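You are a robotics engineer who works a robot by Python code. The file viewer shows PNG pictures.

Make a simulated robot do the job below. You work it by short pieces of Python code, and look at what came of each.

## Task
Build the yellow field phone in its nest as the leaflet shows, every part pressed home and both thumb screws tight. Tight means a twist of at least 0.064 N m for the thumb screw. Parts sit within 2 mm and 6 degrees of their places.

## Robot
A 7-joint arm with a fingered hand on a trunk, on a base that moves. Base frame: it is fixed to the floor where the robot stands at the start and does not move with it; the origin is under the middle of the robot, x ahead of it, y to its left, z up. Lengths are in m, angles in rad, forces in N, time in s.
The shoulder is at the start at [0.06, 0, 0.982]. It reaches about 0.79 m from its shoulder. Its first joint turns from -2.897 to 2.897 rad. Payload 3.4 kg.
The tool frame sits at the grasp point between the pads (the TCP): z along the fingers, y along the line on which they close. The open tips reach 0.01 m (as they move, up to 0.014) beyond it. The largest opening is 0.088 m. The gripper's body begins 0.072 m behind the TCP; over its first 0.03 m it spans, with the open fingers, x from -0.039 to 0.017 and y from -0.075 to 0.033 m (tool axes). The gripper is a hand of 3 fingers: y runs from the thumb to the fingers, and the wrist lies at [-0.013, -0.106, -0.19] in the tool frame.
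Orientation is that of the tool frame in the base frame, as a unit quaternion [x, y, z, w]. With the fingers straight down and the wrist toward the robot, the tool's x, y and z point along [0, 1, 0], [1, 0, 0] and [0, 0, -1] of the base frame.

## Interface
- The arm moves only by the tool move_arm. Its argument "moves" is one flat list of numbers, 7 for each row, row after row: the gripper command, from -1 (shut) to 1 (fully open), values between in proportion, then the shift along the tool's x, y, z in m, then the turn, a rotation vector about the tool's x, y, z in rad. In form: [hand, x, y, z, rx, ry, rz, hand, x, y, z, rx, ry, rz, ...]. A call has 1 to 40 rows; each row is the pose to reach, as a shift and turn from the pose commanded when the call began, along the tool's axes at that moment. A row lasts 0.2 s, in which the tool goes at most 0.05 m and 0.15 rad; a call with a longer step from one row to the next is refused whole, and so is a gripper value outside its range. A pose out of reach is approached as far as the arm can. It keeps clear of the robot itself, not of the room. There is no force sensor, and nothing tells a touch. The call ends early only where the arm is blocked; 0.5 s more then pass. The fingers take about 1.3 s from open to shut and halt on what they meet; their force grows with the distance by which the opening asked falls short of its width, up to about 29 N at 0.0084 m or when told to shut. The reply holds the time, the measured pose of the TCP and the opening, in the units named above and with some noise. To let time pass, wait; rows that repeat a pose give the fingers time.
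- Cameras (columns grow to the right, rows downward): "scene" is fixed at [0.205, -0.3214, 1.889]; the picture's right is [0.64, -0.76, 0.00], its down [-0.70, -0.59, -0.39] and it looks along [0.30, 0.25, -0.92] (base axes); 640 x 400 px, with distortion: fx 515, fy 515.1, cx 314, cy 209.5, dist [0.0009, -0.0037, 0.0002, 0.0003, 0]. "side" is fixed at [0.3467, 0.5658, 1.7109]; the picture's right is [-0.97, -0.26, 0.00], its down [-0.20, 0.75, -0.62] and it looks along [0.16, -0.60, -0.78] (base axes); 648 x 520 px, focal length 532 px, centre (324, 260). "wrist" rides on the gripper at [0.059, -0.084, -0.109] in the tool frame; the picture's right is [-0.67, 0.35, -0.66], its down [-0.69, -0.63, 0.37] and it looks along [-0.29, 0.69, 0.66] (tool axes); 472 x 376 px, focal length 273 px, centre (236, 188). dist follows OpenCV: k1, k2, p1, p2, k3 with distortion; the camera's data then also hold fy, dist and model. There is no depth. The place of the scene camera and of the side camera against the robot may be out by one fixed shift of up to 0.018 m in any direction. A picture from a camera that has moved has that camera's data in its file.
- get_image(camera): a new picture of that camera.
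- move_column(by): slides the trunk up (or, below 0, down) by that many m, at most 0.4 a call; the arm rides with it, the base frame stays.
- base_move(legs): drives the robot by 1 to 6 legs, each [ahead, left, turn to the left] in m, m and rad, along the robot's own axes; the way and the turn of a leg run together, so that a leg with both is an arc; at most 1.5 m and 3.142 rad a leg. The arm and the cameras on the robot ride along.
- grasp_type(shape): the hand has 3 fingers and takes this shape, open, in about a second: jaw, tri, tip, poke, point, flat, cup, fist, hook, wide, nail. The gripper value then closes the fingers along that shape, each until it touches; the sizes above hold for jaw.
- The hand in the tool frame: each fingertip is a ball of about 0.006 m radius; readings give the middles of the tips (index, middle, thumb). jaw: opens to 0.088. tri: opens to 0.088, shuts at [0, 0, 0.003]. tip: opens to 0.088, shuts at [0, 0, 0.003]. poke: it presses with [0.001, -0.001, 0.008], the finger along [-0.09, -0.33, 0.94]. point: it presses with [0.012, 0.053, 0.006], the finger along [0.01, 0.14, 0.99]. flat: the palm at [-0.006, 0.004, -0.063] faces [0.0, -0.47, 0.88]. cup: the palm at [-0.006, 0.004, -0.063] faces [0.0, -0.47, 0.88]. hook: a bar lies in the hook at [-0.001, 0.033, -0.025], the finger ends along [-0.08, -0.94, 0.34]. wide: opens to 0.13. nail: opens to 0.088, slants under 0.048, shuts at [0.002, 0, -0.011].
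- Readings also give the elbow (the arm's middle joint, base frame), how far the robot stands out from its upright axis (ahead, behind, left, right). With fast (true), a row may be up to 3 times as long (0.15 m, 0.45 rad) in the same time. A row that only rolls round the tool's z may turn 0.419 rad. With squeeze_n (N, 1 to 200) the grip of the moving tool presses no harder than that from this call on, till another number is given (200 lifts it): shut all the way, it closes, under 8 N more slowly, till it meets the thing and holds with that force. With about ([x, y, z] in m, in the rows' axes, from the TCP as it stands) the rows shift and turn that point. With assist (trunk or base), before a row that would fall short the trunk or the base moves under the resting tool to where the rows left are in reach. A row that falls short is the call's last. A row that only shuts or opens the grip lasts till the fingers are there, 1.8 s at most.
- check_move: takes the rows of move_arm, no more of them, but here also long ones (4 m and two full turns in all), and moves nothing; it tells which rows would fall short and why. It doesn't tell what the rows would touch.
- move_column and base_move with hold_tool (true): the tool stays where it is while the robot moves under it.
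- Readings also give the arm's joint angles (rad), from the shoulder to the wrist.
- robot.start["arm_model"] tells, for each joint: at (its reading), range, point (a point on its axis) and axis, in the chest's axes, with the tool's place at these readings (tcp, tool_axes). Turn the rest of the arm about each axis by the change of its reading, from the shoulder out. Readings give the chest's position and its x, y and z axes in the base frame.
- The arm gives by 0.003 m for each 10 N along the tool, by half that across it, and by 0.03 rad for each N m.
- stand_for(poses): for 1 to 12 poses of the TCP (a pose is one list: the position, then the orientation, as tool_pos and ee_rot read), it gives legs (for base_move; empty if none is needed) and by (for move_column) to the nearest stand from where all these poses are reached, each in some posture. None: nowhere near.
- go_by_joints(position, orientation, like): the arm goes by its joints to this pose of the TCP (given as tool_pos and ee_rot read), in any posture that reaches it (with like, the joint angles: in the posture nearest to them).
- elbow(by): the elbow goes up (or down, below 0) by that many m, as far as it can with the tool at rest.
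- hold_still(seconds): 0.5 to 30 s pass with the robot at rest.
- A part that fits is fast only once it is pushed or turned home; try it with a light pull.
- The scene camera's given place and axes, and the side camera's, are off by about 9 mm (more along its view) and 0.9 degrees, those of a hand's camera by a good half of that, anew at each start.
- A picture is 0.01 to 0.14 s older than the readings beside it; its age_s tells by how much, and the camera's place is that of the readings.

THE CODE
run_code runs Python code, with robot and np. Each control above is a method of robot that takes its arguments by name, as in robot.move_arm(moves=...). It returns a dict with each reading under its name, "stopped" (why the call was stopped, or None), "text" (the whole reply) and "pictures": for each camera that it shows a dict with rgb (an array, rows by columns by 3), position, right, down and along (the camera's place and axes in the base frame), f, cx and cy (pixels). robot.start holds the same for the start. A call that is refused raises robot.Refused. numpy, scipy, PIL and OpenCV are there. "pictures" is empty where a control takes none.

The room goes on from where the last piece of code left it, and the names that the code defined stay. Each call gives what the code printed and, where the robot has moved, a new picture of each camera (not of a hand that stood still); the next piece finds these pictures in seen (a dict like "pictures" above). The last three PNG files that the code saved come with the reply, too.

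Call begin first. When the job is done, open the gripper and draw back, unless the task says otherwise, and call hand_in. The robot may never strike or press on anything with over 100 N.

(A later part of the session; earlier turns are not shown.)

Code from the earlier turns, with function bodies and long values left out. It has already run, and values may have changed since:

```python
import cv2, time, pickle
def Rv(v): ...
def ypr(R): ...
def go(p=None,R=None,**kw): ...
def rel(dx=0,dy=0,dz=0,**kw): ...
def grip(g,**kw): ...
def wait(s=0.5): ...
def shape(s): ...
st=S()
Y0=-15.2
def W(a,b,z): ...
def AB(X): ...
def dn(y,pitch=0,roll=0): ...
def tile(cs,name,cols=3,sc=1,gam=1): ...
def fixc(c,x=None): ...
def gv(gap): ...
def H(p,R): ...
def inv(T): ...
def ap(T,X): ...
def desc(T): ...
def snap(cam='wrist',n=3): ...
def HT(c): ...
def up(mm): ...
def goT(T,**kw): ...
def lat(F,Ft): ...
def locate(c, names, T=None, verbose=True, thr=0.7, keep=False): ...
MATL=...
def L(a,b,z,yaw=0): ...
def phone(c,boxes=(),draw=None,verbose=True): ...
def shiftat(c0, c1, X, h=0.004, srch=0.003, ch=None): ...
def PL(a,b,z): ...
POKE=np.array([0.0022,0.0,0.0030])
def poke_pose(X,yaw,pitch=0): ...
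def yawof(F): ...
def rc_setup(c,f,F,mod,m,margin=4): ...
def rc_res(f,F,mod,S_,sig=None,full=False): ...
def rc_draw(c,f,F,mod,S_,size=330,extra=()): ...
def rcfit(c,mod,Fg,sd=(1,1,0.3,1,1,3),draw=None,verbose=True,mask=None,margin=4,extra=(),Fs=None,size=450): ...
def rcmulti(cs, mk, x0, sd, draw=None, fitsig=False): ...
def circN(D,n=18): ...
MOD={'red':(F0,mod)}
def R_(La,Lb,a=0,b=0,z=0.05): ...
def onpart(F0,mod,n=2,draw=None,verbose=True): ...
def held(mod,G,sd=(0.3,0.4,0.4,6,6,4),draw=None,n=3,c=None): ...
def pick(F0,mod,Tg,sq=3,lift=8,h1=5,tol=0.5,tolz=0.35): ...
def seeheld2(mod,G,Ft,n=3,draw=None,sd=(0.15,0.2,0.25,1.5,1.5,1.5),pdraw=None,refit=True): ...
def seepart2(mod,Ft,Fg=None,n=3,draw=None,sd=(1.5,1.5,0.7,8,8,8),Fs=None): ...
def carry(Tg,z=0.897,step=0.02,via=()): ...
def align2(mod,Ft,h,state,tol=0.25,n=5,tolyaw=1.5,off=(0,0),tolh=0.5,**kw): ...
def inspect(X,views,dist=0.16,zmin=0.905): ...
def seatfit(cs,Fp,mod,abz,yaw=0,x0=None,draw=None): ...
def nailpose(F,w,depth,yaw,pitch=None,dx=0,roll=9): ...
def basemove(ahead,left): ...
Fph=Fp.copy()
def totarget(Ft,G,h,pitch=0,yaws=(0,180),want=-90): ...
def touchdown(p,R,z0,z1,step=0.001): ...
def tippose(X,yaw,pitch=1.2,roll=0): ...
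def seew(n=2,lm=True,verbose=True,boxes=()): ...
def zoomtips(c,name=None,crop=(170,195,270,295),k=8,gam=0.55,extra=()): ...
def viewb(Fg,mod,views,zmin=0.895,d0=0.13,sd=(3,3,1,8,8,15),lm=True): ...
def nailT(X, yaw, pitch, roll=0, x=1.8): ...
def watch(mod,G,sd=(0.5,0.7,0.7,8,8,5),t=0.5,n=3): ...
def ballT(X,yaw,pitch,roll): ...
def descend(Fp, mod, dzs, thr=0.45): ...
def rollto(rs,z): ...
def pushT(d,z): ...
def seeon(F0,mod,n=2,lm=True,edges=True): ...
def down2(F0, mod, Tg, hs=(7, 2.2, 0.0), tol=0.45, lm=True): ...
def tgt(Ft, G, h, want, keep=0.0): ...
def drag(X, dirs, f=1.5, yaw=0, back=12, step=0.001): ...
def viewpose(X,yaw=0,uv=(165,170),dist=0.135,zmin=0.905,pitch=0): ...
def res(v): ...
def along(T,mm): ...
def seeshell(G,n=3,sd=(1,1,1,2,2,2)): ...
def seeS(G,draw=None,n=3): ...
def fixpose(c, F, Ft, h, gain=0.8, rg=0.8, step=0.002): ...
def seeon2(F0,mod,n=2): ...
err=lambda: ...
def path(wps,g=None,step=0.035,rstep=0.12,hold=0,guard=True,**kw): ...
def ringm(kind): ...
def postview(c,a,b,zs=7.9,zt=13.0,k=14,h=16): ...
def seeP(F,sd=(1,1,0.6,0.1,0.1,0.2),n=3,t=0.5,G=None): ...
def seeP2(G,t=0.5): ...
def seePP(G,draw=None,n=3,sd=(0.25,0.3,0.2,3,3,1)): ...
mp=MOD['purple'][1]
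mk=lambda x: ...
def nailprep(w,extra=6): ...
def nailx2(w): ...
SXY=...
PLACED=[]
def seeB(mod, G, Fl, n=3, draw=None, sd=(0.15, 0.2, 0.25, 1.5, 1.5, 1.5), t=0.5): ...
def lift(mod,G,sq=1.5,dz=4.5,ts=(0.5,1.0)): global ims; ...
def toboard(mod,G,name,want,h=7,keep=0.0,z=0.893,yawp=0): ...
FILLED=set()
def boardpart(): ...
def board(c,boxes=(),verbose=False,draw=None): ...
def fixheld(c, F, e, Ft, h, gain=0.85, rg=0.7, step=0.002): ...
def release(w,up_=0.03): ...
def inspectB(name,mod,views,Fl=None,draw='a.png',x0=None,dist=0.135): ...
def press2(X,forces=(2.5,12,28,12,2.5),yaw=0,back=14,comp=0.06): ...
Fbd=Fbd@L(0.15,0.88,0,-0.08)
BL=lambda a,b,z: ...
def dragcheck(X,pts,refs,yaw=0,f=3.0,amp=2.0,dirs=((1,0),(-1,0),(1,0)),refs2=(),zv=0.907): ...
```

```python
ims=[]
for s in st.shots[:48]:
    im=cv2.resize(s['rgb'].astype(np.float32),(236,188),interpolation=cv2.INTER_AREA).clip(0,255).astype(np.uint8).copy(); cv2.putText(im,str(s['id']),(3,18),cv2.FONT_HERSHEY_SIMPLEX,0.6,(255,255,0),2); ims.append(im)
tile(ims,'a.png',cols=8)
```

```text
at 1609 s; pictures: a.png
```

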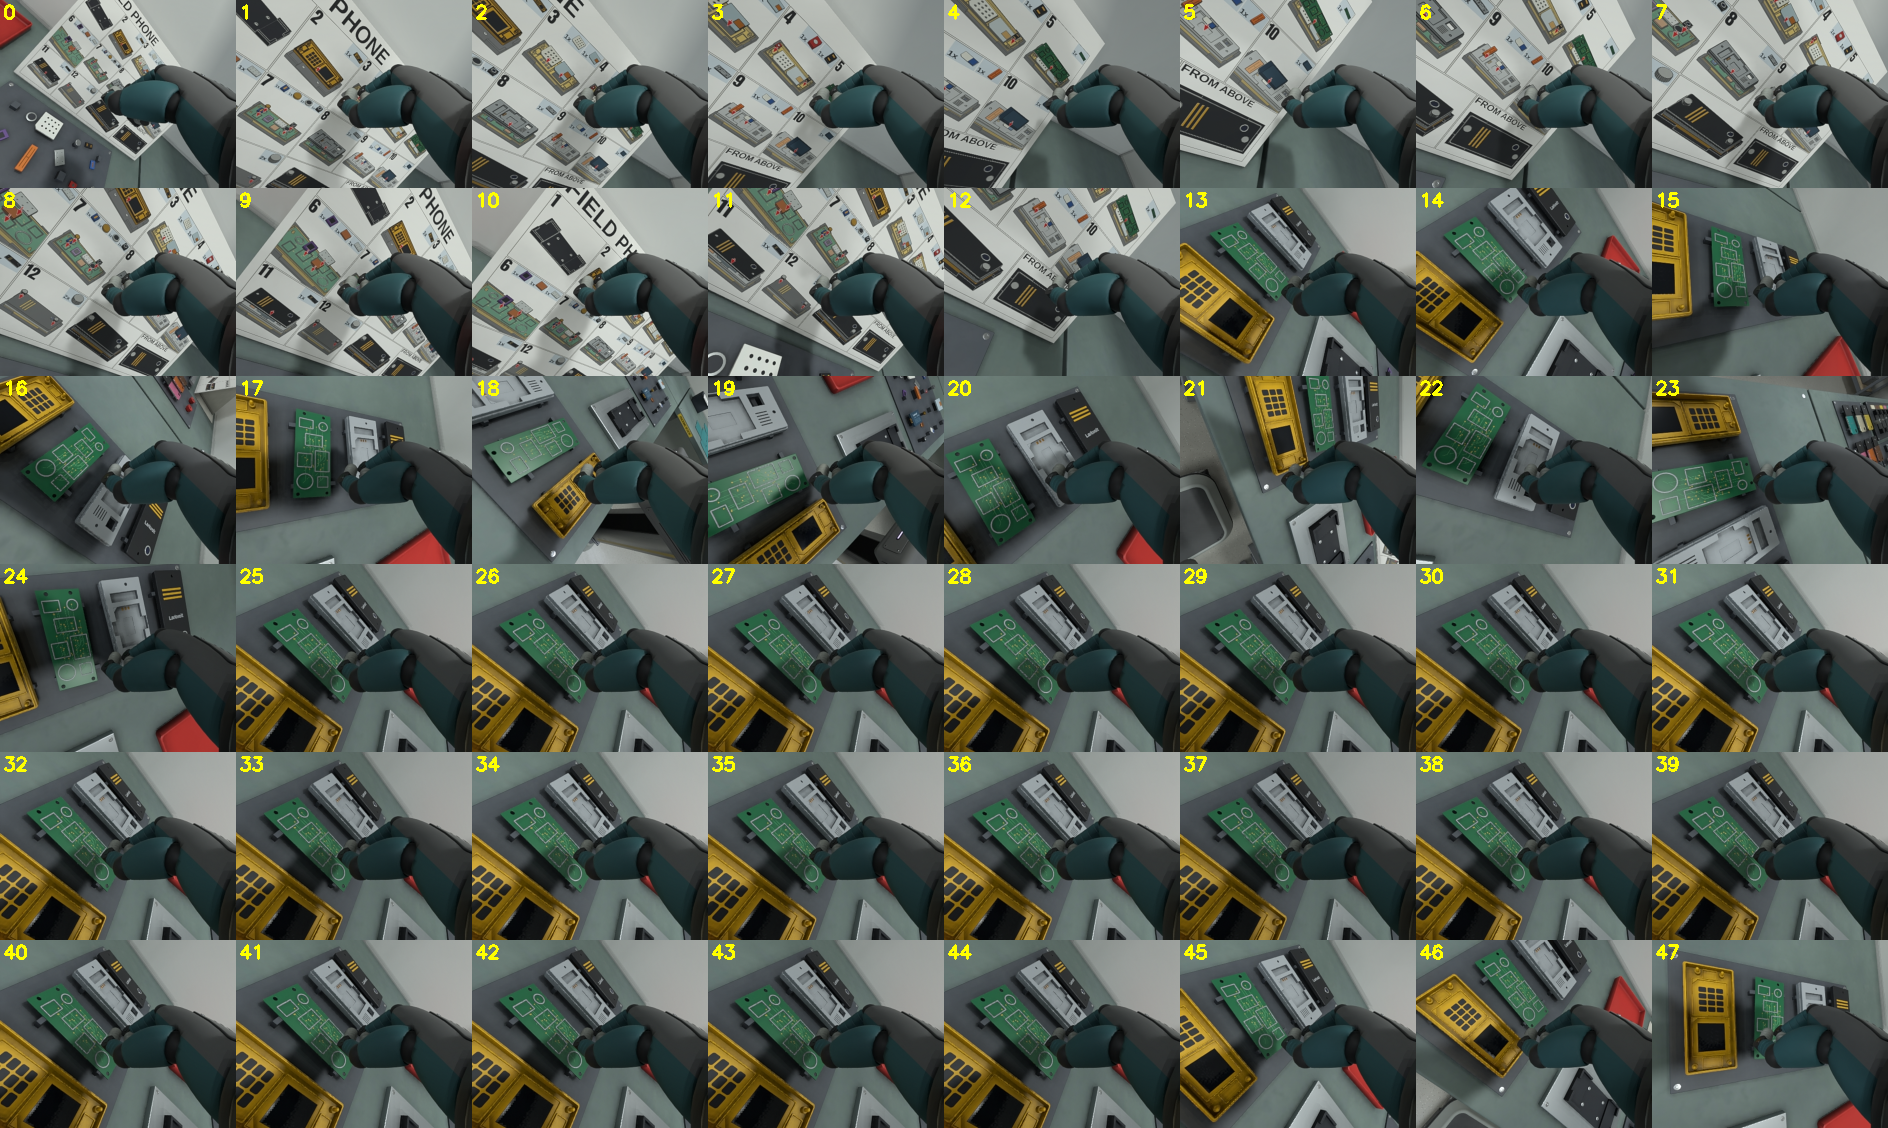

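```python
def rot(im,ang,k=2.2):
    h,w=im.shape[:2]; M=cv2.getRotationMatrix2D((w/2-40,h/2),ang,k); M[:,2]+=[290,290]
    return cv2.warpAffine(im.astype(np.float32),M,(940,940),flags=cv2.INTER_CUBIC)
tile([rot(st.shots[i]['rgb'],a) for i,a in ((3,40),(4,35))],'a.png',cols=2)
tile([rot(st.shots[i]['rgb'],a) for i,a in ((8,35),(9,35))],'b.png',cols=2)
tile([rot(st.shots[i]['rgb'],a) for i,a in ((7,35),(6,35))],'c.png',cols=2)
```

```text
at 1609 s; pictures: a.png, b.png, c.png
```

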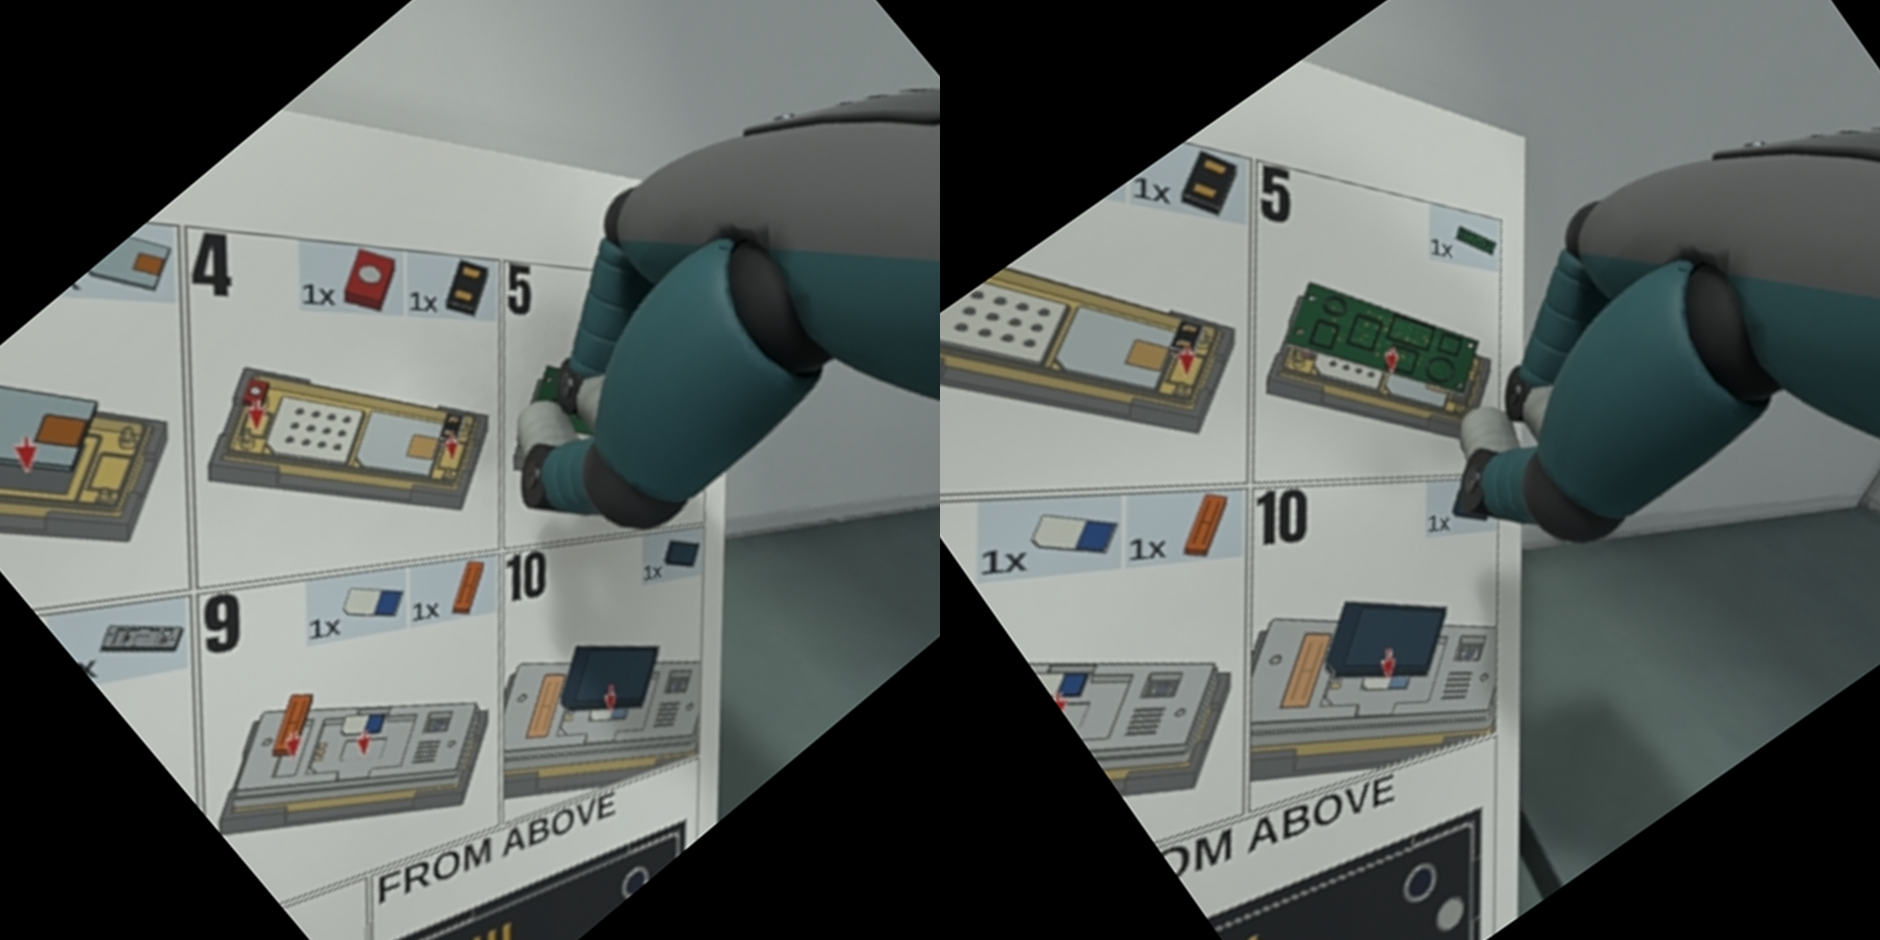

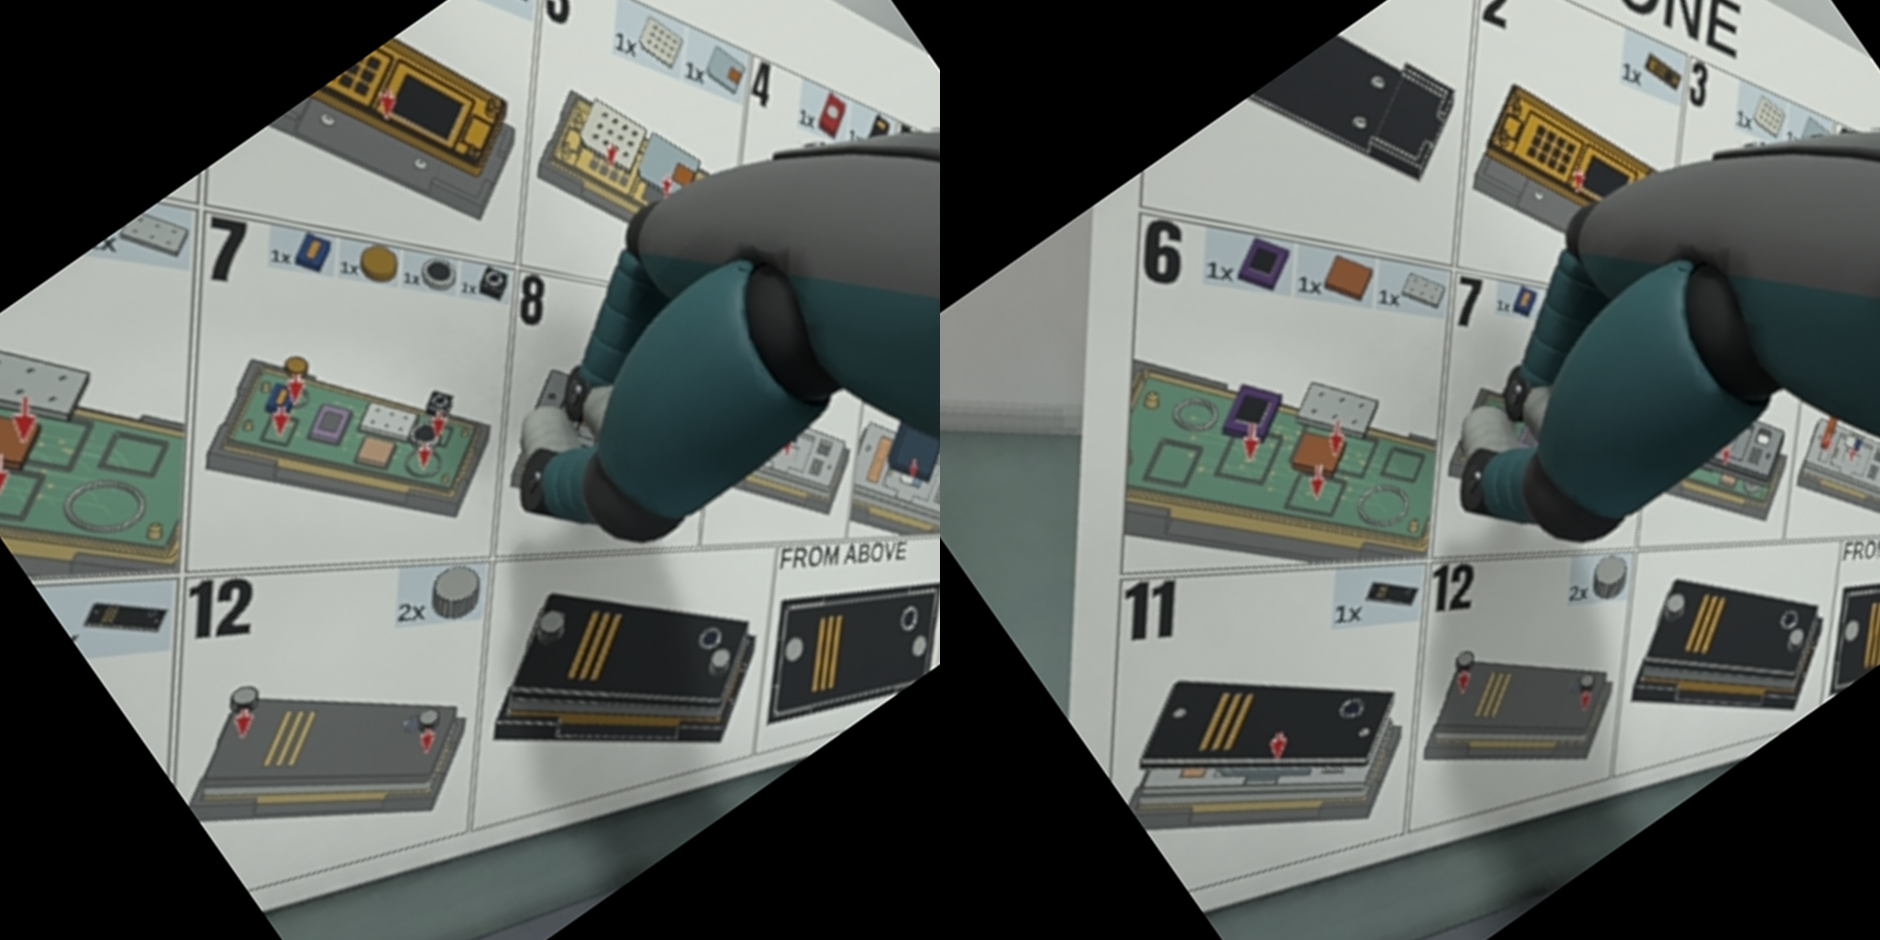

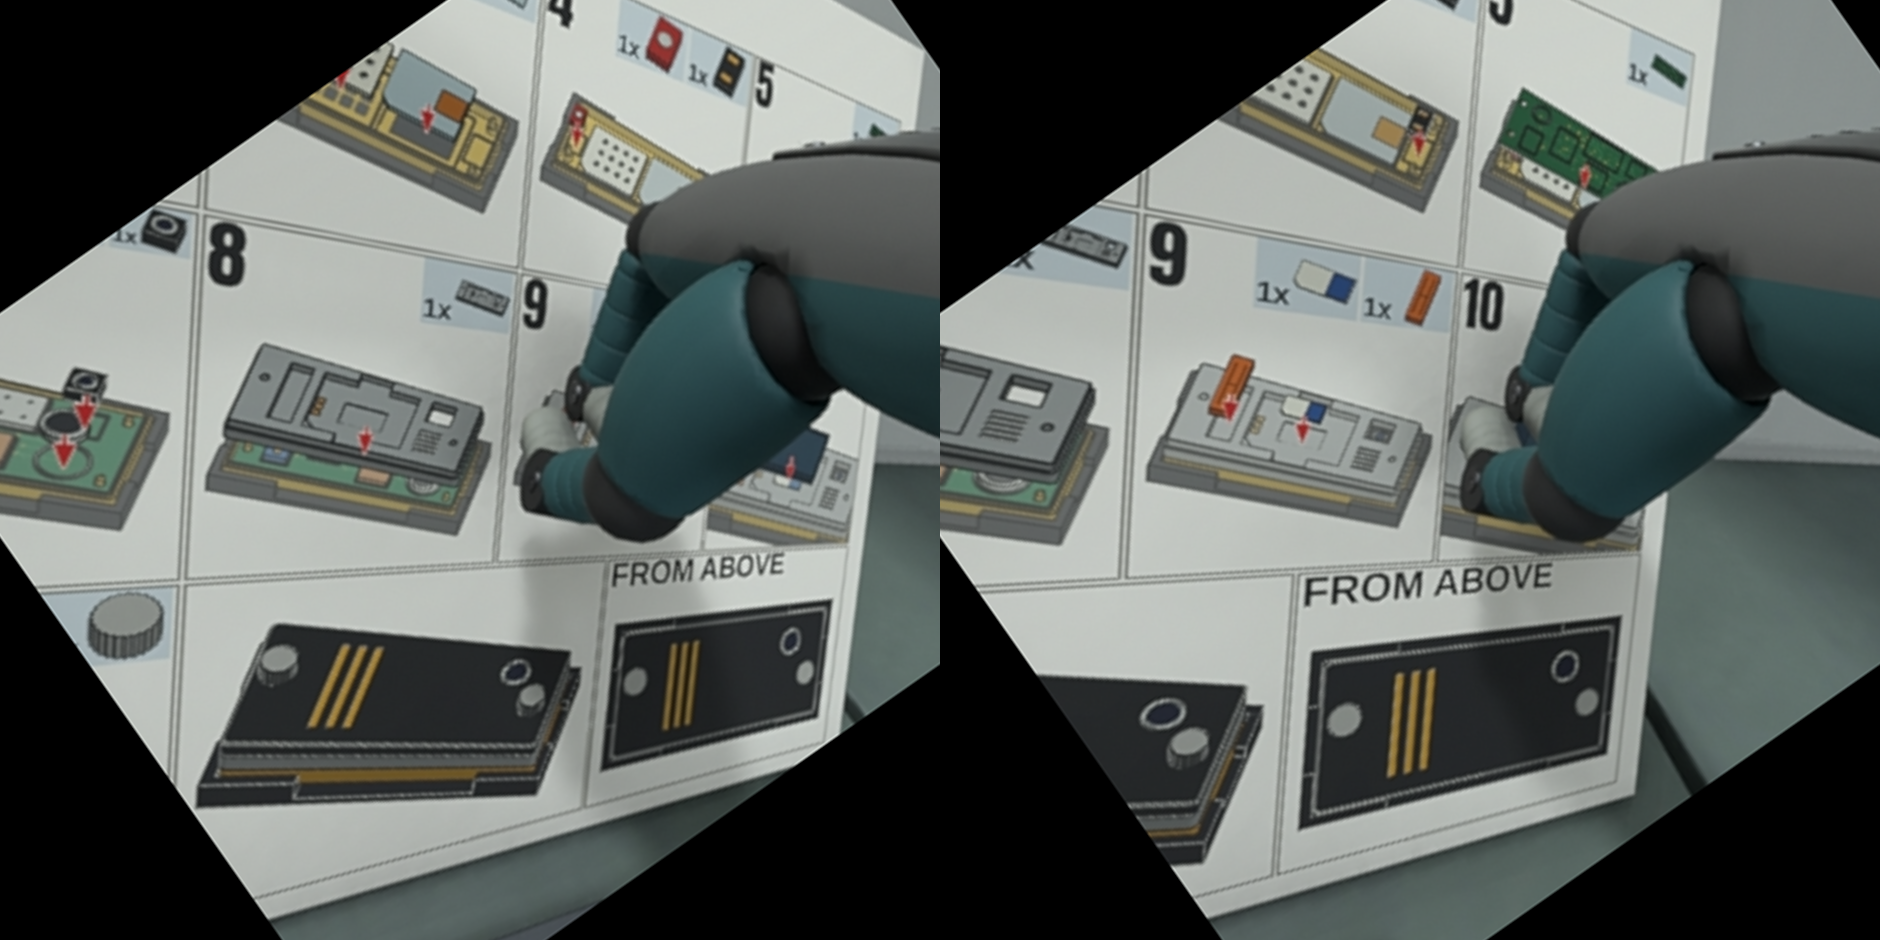

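```python
import types
FILLED.add('purple') if isinstance(FILLED,set) else FILLED.append('purple')
if not any(abs(p[0]+0.1)<1e-6 and abs(p[1]-19.87)<1e-6 for p in PLACED): PLACED.append((-0.1,19.87,24,16,4.2))
print(FILLED,PLACED)
import inspect as _insp_mod
g=globals()
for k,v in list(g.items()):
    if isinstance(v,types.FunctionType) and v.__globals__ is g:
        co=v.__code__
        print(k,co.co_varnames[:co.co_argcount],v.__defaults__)
```

```text
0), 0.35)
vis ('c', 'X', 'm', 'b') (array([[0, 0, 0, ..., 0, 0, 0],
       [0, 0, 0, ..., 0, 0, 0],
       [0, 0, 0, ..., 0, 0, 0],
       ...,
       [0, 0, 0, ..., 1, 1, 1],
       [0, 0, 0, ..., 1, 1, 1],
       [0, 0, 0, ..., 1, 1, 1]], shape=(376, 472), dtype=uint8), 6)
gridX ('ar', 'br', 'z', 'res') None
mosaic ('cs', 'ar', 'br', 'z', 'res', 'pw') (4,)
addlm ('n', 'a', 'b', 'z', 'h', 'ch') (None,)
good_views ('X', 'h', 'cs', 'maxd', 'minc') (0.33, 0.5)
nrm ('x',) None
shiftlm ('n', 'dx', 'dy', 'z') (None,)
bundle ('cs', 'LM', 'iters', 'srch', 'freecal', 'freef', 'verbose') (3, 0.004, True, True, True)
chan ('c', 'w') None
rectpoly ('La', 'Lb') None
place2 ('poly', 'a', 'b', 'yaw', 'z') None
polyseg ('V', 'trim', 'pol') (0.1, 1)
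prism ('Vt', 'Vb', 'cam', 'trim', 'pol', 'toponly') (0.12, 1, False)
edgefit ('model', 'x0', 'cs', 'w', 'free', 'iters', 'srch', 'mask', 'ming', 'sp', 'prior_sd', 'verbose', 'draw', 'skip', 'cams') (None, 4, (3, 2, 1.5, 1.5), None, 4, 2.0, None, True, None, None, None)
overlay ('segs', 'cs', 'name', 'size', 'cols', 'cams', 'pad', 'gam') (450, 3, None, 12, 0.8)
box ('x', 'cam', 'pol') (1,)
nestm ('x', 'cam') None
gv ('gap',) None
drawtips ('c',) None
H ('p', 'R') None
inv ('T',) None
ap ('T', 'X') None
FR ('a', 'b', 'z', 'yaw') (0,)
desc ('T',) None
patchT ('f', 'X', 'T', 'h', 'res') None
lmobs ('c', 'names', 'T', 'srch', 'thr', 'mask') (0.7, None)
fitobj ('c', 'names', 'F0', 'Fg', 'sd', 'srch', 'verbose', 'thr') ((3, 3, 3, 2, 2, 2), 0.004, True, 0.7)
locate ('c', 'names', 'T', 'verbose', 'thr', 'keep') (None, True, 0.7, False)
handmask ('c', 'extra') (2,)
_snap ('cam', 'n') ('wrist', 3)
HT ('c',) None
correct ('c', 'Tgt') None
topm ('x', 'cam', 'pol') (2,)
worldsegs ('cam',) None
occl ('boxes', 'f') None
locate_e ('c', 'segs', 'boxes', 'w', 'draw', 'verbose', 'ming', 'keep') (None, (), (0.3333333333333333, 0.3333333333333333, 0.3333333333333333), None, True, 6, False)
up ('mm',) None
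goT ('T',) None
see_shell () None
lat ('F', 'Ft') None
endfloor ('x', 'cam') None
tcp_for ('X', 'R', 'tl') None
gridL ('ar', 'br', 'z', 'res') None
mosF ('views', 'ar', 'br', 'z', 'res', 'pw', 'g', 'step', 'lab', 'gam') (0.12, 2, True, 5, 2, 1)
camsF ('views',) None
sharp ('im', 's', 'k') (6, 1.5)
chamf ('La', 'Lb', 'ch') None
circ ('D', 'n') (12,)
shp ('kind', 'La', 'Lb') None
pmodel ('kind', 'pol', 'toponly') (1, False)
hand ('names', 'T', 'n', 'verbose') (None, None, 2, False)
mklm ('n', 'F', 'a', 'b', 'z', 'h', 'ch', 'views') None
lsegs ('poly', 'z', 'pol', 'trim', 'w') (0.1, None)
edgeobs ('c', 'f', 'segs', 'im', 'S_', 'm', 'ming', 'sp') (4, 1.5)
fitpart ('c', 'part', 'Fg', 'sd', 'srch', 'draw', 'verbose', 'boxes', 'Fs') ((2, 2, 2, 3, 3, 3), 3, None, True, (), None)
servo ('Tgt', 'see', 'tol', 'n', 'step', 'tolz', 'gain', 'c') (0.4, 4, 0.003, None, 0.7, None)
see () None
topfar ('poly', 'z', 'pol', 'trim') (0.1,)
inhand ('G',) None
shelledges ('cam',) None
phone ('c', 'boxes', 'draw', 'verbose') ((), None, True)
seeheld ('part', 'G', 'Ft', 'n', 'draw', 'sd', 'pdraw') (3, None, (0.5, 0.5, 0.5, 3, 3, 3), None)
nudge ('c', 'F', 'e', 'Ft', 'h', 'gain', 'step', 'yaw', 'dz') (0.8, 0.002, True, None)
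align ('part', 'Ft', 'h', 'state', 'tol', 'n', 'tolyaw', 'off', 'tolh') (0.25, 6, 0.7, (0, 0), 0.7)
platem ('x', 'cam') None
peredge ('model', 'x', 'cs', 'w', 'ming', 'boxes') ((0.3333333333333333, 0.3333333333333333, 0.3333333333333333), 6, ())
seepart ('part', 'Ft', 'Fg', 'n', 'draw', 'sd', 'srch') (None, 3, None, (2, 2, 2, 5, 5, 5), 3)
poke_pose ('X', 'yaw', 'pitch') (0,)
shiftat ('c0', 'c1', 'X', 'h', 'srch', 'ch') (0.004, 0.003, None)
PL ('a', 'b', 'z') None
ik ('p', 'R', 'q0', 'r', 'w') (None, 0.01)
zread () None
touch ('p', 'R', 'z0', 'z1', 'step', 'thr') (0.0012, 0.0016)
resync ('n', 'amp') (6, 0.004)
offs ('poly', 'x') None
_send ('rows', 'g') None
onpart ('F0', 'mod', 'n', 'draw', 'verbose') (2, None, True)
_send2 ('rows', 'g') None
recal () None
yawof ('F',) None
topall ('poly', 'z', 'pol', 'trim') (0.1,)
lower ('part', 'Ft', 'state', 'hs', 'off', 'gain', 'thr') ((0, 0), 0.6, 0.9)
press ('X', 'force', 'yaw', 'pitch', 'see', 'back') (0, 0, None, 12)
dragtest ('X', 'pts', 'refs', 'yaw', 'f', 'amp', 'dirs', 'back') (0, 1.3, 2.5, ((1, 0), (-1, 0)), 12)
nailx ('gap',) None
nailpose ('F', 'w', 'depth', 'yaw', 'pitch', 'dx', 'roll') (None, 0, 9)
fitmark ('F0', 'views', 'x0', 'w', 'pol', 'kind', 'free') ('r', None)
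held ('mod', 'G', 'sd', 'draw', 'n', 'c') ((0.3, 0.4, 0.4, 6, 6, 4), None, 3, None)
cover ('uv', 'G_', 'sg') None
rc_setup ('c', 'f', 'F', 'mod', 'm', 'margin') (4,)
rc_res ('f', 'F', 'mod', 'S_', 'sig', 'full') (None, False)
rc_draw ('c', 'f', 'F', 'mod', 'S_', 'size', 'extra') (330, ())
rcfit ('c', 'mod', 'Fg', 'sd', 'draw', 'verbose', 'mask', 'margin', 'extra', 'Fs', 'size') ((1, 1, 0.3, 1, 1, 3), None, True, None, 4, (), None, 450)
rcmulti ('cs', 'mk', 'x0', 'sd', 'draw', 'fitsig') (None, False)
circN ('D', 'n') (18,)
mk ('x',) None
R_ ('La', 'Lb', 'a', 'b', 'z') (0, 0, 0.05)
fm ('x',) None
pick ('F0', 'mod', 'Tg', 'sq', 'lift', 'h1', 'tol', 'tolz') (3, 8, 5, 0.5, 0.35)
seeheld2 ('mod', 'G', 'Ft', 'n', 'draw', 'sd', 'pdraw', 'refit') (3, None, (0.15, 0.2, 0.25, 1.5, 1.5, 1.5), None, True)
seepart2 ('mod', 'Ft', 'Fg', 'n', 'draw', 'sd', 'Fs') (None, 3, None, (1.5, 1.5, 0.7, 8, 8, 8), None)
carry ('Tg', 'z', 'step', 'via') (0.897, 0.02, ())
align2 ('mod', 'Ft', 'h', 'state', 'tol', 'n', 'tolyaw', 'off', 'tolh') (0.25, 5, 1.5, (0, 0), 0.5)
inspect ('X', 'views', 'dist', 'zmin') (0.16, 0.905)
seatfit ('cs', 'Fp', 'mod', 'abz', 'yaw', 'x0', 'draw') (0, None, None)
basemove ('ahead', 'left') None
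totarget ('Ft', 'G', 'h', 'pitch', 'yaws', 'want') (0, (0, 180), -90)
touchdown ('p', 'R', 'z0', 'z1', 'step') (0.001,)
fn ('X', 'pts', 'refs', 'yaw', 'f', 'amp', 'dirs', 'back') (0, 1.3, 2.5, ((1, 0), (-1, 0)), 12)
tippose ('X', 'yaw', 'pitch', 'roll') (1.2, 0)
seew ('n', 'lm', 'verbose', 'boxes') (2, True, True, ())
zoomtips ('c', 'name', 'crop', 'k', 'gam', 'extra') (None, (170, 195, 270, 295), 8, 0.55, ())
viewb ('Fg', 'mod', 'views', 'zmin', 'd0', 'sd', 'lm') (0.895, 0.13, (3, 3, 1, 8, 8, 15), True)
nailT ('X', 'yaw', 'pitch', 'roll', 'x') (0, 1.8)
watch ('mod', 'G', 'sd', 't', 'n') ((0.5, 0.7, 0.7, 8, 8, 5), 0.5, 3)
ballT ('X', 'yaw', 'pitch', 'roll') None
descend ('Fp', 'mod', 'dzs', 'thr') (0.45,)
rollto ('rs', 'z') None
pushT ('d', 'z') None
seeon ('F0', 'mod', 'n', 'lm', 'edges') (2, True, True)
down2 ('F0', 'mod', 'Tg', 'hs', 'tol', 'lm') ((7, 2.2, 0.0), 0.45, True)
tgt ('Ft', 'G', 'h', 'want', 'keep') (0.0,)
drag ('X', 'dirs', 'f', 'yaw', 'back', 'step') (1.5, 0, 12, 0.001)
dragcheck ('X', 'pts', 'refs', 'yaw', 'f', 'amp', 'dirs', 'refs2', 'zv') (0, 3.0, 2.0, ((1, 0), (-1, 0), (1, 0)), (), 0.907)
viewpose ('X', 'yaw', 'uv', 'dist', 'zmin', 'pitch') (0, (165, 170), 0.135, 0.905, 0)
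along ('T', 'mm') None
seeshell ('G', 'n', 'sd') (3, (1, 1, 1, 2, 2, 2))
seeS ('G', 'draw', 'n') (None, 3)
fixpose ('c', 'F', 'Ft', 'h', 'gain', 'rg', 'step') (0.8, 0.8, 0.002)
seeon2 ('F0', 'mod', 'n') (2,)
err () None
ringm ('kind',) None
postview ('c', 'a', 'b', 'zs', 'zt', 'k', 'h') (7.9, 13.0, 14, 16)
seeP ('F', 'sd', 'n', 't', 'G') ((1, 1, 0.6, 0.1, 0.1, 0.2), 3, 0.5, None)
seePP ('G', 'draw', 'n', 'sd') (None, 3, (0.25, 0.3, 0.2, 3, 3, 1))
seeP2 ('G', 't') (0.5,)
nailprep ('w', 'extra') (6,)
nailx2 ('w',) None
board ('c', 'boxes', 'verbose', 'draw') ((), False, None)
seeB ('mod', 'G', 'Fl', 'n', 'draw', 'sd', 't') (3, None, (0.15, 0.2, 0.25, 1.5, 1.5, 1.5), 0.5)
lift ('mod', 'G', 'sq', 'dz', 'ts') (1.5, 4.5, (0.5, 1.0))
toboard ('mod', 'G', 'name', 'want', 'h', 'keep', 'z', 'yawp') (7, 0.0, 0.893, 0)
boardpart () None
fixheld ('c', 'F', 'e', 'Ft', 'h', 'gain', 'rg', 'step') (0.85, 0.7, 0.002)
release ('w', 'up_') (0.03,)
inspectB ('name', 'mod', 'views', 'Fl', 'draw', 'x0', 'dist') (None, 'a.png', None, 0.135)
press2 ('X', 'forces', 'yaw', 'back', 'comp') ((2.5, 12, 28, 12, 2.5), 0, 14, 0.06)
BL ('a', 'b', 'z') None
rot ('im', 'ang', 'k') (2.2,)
at 1609 s; pictures: none, as the robot has not moved
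```

```python
print(FILLED,PLACED)
n=0
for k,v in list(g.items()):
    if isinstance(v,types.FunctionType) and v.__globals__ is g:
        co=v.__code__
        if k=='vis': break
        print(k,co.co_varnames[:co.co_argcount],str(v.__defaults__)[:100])
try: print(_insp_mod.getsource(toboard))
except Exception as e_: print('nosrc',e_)
print(vars(st).keys() if hasattr(st,'__dict__') else st)
print(MATL)
for k in MOD: print(k,desc(MOD[k][0]),MOD[k][1])
```

```text
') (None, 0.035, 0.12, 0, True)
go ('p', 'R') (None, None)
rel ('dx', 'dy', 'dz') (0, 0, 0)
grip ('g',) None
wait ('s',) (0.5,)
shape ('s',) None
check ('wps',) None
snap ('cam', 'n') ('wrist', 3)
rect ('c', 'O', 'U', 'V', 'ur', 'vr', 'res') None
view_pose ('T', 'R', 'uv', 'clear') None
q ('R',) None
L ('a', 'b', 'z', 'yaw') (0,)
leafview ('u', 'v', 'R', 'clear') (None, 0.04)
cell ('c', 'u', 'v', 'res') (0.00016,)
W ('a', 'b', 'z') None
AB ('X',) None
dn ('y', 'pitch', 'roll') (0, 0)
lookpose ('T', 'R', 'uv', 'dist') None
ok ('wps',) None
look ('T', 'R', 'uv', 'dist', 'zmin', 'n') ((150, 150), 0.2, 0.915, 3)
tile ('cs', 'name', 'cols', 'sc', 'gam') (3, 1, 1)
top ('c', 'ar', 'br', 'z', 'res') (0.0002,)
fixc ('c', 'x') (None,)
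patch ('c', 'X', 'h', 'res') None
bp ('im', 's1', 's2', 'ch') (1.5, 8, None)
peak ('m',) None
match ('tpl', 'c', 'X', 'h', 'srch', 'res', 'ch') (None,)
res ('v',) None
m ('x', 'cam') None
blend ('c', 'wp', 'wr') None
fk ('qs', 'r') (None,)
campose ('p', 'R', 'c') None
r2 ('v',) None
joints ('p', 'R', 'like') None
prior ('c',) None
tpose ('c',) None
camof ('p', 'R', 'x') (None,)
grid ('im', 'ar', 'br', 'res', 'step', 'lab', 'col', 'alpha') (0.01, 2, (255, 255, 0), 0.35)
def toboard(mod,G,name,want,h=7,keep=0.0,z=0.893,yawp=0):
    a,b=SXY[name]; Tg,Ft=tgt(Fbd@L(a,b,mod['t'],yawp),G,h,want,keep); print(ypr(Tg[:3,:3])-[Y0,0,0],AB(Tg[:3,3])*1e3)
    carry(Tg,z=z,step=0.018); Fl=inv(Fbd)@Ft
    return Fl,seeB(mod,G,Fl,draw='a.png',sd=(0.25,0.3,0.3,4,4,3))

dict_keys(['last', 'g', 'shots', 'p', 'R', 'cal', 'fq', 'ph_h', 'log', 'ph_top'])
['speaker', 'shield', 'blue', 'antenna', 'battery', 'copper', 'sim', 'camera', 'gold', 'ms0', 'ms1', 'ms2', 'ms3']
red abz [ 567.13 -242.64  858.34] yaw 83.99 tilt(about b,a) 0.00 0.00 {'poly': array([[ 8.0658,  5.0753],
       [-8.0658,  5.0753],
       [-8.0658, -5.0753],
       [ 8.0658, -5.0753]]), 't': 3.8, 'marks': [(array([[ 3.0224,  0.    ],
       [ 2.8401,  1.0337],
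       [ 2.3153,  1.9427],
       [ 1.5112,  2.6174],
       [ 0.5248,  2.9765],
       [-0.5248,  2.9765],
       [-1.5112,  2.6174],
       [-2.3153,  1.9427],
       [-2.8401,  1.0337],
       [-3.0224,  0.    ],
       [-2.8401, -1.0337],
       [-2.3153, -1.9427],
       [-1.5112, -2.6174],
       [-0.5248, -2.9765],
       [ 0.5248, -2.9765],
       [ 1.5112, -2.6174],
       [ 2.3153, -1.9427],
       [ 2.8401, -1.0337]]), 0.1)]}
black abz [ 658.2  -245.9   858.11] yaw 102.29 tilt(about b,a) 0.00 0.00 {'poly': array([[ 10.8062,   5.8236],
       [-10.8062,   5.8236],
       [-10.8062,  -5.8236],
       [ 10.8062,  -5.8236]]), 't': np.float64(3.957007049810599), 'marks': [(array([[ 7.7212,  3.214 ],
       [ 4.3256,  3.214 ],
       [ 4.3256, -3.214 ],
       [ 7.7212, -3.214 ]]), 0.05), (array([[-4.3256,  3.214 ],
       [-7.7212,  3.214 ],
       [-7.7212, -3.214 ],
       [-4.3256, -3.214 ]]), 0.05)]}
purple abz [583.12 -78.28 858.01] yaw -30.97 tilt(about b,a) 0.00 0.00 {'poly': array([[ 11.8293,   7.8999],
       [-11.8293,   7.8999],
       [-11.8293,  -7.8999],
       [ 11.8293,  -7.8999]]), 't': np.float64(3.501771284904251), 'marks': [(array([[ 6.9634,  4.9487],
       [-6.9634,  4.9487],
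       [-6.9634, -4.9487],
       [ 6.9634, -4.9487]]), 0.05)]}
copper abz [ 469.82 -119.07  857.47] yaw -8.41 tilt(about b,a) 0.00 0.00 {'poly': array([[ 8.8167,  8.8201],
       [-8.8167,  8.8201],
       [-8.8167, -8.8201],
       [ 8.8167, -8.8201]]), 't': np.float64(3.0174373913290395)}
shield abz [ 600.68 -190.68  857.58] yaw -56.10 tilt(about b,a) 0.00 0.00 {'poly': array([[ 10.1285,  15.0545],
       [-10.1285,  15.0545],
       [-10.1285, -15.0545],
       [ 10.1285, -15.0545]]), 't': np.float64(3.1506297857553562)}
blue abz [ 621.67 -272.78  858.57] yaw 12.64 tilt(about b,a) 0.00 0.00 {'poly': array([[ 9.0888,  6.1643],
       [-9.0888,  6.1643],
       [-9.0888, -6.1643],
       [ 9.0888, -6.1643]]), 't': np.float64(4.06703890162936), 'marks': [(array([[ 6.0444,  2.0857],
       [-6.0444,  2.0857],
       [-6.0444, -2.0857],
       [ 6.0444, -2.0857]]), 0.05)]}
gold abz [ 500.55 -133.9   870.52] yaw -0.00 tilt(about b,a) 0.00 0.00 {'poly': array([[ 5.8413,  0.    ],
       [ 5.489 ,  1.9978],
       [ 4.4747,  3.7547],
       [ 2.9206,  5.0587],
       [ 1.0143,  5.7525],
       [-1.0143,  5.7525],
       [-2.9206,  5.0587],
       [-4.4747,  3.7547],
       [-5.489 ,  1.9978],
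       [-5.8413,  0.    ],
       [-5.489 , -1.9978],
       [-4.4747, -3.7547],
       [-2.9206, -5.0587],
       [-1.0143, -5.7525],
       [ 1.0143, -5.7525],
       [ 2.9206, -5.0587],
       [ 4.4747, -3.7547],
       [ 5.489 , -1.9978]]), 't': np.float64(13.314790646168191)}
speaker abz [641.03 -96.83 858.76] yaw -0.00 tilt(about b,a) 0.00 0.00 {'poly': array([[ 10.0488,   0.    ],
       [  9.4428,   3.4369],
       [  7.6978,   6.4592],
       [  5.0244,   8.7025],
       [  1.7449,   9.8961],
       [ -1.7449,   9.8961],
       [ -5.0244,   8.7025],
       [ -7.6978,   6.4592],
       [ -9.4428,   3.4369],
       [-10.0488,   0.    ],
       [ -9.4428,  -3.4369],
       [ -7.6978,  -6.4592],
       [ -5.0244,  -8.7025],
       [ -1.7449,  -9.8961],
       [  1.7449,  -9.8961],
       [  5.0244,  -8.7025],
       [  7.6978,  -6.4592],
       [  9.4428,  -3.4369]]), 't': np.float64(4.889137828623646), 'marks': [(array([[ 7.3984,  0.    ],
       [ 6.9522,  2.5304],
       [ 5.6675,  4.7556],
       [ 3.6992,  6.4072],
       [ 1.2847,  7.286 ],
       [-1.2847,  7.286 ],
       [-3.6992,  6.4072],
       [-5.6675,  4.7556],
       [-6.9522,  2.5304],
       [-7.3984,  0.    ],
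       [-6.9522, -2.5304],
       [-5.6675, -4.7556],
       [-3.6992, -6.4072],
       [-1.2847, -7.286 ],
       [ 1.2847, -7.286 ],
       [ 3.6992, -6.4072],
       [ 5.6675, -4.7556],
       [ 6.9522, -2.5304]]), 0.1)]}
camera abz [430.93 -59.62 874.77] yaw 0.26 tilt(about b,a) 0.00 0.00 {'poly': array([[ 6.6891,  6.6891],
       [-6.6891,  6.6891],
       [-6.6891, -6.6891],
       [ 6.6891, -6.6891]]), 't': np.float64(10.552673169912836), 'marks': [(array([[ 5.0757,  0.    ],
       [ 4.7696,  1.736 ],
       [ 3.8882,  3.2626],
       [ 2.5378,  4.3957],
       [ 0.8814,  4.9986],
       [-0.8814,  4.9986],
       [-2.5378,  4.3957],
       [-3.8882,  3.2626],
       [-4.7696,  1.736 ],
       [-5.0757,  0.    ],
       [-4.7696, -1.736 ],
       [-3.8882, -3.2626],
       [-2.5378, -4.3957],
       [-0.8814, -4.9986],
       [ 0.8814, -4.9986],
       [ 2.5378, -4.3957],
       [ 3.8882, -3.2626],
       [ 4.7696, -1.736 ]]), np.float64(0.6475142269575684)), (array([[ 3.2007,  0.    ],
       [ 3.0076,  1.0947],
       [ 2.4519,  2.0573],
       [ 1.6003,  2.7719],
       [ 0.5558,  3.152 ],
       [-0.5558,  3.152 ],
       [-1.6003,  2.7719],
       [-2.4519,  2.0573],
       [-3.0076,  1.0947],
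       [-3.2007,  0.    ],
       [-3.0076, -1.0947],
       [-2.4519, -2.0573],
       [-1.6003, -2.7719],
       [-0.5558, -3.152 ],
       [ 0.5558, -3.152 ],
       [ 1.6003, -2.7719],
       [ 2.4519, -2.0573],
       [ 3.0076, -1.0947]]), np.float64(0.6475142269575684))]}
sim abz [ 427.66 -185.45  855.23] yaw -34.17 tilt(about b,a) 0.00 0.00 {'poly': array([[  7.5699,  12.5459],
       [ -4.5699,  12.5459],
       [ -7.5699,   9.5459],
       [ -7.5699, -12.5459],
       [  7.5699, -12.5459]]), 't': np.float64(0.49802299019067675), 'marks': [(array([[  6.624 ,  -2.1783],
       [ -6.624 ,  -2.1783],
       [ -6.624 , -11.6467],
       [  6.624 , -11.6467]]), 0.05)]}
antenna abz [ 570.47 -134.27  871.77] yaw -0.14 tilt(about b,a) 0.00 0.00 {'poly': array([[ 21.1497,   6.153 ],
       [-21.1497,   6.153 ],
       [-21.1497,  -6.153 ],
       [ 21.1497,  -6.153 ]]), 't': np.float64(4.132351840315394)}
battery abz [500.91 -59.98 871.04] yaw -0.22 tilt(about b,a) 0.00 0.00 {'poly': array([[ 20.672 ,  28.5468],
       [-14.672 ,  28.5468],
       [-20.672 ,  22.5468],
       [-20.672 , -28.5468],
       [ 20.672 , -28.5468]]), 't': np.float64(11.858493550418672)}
at 1609 s; pictures: none, as the robot has not moved
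```

```python
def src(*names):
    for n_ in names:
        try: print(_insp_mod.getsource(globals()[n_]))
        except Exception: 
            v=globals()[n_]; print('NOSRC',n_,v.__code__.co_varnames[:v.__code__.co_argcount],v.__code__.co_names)
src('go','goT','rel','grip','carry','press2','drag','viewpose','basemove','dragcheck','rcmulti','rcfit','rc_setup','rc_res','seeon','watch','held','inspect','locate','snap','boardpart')
```

```text
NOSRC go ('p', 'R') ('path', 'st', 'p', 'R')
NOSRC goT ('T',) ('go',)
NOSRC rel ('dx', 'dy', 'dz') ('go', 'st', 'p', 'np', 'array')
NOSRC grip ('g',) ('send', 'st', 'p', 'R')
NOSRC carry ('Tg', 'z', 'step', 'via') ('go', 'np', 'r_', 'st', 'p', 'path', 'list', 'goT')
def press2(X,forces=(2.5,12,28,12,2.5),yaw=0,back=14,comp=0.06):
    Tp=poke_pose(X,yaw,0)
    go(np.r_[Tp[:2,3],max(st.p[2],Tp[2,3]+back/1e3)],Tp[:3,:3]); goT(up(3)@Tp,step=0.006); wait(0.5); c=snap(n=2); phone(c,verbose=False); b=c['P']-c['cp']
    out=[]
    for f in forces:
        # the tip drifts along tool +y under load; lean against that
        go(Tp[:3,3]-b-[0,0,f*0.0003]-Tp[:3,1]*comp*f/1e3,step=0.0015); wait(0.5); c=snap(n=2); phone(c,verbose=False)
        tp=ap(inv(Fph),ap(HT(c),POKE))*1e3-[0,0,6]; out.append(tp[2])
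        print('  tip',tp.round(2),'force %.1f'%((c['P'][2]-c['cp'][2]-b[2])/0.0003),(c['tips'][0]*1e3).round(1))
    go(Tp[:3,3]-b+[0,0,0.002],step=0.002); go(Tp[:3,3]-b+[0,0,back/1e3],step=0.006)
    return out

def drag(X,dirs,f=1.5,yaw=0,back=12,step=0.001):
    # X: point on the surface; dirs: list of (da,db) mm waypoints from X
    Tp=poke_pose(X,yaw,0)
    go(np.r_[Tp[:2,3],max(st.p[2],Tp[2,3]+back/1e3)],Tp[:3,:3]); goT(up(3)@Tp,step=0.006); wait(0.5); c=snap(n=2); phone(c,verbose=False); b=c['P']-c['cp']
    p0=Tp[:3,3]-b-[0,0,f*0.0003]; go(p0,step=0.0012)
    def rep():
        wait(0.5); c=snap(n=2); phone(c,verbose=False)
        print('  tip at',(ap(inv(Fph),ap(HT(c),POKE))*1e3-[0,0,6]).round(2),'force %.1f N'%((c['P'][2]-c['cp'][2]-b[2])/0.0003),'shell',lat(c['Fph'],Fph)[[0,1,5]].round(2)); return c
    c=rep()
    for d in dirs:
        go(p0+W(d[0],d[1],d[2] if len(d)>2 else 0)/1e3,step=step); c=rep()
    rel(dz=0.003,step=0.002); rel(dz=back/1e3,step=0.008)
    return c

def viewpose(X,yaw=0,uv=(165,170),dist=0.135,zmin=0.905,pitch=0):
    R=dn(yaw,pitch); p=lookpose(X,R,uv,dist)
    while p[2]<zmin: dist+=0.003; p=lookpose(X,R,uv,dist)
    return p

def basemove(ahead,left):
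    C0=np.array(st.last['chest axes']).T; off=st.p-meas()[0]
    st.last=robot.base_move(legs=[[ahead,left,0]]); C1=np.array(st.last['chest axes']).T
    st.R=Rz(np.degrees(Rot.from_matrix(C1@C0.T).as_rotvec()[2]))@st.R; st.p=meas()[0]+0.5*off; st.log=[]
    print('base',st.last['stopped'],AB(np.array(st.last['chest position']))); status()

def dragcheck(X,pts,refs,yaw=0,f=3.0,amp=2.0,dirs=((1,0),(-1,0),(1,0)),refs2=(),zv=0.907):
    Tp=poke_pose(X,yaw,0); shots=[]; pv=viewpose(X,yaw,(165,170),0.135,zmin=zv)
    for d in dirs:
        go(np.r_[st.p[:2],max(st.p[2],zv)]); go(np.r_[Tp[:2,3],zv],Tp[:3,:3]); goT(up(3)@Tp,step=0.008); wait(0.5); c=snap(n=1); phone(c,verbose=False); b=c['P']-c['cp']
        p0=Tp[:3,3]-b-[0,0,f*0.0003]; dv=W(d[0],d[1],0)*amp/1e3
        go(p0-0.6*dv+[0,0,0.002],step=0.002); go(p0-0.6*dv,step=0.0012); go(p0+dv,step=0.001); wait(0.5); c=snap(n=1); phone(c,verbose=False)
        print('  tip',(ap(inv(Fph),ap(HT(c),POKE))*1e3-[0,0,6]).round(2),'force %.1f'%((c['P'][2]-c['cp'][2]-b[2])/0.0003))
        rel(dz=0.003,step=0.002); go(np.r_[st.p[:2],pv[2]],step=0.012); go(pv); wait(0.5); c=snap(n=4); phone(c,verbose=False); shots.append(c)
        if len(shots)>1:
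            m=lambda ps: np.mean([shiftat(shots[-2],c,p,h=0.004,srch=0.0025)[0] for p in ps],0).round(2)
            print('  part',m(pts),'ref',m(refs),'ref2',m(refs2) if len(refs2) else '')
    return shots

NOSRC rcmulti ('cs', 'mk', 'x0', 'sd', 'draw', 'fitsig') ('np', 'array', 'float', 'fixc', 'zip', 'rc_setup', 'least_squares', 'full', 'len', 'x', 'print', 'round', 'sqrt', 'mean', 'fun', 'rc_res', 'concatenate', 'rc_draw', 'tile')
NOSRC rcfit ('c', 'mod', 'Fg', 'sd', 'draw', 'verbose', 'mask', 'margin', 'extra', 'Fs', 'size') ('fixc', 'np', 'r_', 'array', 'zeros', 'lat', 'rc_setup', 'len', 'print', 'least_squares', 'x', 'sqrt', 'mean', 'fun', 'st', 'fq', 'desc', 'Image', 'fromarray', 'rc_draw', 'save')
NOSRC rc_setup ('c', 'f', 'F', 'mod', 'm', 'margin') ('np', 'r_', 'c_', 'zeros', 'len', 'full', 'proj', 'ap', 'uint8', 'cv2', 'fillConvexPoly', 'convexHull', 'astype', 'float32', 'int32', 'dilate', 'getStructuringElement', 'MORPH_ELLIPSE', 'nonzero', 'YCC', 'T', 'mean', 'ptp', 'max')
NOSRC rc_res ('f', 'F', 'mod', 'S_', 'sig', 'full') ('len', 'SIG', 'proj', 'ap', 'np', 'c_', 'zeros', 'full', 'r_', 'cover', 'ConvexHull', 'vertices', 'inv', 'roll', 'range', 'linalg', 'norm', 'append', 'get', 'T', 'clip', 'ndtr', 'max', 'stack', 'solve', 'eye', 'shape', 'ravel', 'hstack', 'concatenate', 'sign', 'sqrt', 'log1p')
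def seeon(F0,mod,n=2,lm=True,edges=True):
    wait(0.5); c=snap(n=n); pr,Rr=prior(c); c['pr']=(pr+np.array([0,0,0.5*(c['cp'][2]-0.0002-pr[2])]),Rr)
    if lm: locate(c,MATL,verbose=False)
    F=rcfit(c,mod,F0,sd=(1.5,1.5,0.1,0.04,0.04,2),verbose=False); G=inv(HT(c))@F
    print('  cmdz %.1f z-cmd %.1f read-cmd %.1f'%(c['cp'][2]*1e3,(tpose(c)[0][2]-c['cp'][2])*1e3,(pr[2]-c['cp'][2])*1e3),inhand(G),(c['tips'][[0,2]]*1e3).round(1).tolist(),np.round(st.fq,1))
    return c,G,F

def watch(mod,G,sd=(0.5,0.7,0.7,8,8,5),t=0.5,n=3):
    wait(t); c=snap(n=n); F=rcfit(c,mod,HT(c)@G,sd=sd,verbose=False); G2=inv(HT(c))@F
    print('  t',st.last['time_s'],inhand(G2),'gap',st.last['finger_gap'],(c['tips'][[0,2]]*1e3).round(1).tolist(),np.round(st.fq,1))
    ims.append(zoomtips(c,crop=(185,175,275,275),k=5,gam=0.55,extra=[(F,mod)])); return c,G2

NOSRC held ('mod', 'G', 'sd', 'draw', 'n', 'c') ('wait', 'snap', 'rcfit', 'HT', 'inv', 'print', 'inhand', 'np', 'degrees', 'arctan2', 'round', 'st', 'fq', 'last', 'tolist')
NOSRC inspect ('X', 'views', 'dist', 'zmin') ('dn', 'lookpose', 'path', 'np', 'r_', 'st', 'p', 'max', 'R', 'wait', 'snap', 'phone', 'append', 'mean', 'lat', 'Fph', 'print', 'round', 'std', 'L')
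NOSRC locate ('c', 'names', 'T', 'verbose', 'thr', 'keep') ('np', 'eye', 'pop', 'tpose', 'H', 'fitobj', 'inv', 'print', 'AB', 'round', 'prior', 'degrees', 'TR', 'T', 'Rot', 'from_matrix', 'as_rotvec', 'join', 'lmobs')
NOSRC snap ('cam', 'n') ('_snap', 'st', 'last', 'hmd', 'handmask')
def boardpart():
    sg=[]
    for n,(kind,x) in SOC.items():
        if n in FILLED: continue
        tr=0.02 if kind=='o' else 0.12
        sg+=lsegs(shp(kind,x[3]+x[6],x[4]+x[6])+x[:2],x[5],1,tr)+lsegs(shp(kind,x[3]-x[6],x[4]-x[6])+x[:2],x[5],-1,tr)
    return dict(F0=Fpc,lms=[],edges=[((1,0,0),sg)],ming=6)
at 1609 s; pictures: none, as the robot has not moved
```

```python
def survey(X,views,zmin=0.907,dist=0.135,lm=None):
    cs=[]
    for y,uv in views:
        p=viewpose(X,y,uv,dist,zmin=zmin); path([(np.r_[st.p[:2],max(st.p[2],zmin)],st.R),(p,dn(y))]); wait(0.5); c=snap(n=3)
        locate(c,MATL if lm is None else lm,verbose=True); cs.append(c)
    return cs
def refit(name,cs,sd=(3,3,1,5),draw='a.png'):
    F0,mod=MOD[name]
    mk=lambda x:(F0@L(x[0],x[1],x[2],x[3]),mod)
    x,F,_,_=rcmulti(cs,mk,np.zeros(4),list(sd))
    if draw: tile([rc_draw(c,fixc(c),F,mod,rc_setup(c,fixc(c),F,mod,c['mask'],7),380) for c in cs],draw,cols=3)
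    print(desc(F)); return F
print(AB(st.p),ypr(st.R)-[Y0,0,0],st.last['joints'] if 'joints' in st.last else st.last.keys())
go(np.r_[st.p[:2],0.92]); shape('nail'); nailprep(18)
F0,mod=MOD['copper']
cs=survey(F0[:3,3],[(0,(165,170)),(-50,(165,170)),(-98,(165,170))])
F=refit('copper',cs)
tile(cs,'b.png',cols=3)
```

```text
[0.46   0.1122 0.9075] [ 0. -0. -0.] dict_keys(['stopped', 'text', 'time_s', 'tool_pos', 'ee_rot', 'finger_gap', 'shape', 'fingertips', 'joint angles', 'elbow', 'trunk travel left (down, up)', 'robot x, y, heading', 'stands out', 'chest position', 'chest axes', 'pictures'])
  hand abz [ 427.13 -165.73  908.47] vs cmd [-0.56 -1.14  0.18] vs read [-0.1 -0.4  0.5] rot [ 0.14 -0.08  0.07] speaker antenna battery copper camera gold
  hand abz [ 406.39 -116.78  907.64] vs cmd [-1.48 -0.72 -0.66] vs read [-0.7  0.3  0.3] rot [ 0.14 -0.17 -0.07] antenna battery copper camera gold
  hand abz [429.6  -70.82 908.26] vs cmd [-1.    0.19 -0.03] vs read [ 0.8  0.1 -0.3] rot [0.18 0.24 0.02] antenna battery copper sim camera gold ms2
[-0.16  0.08  0.3  -0.26] rms 2.5 3
abz [ 469.67 -118.97  857.77] yaw -8.67 tilt(about b,a) 0.00 0.00
at 1622 s; pictures: scene, wrist, side, b.png
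```

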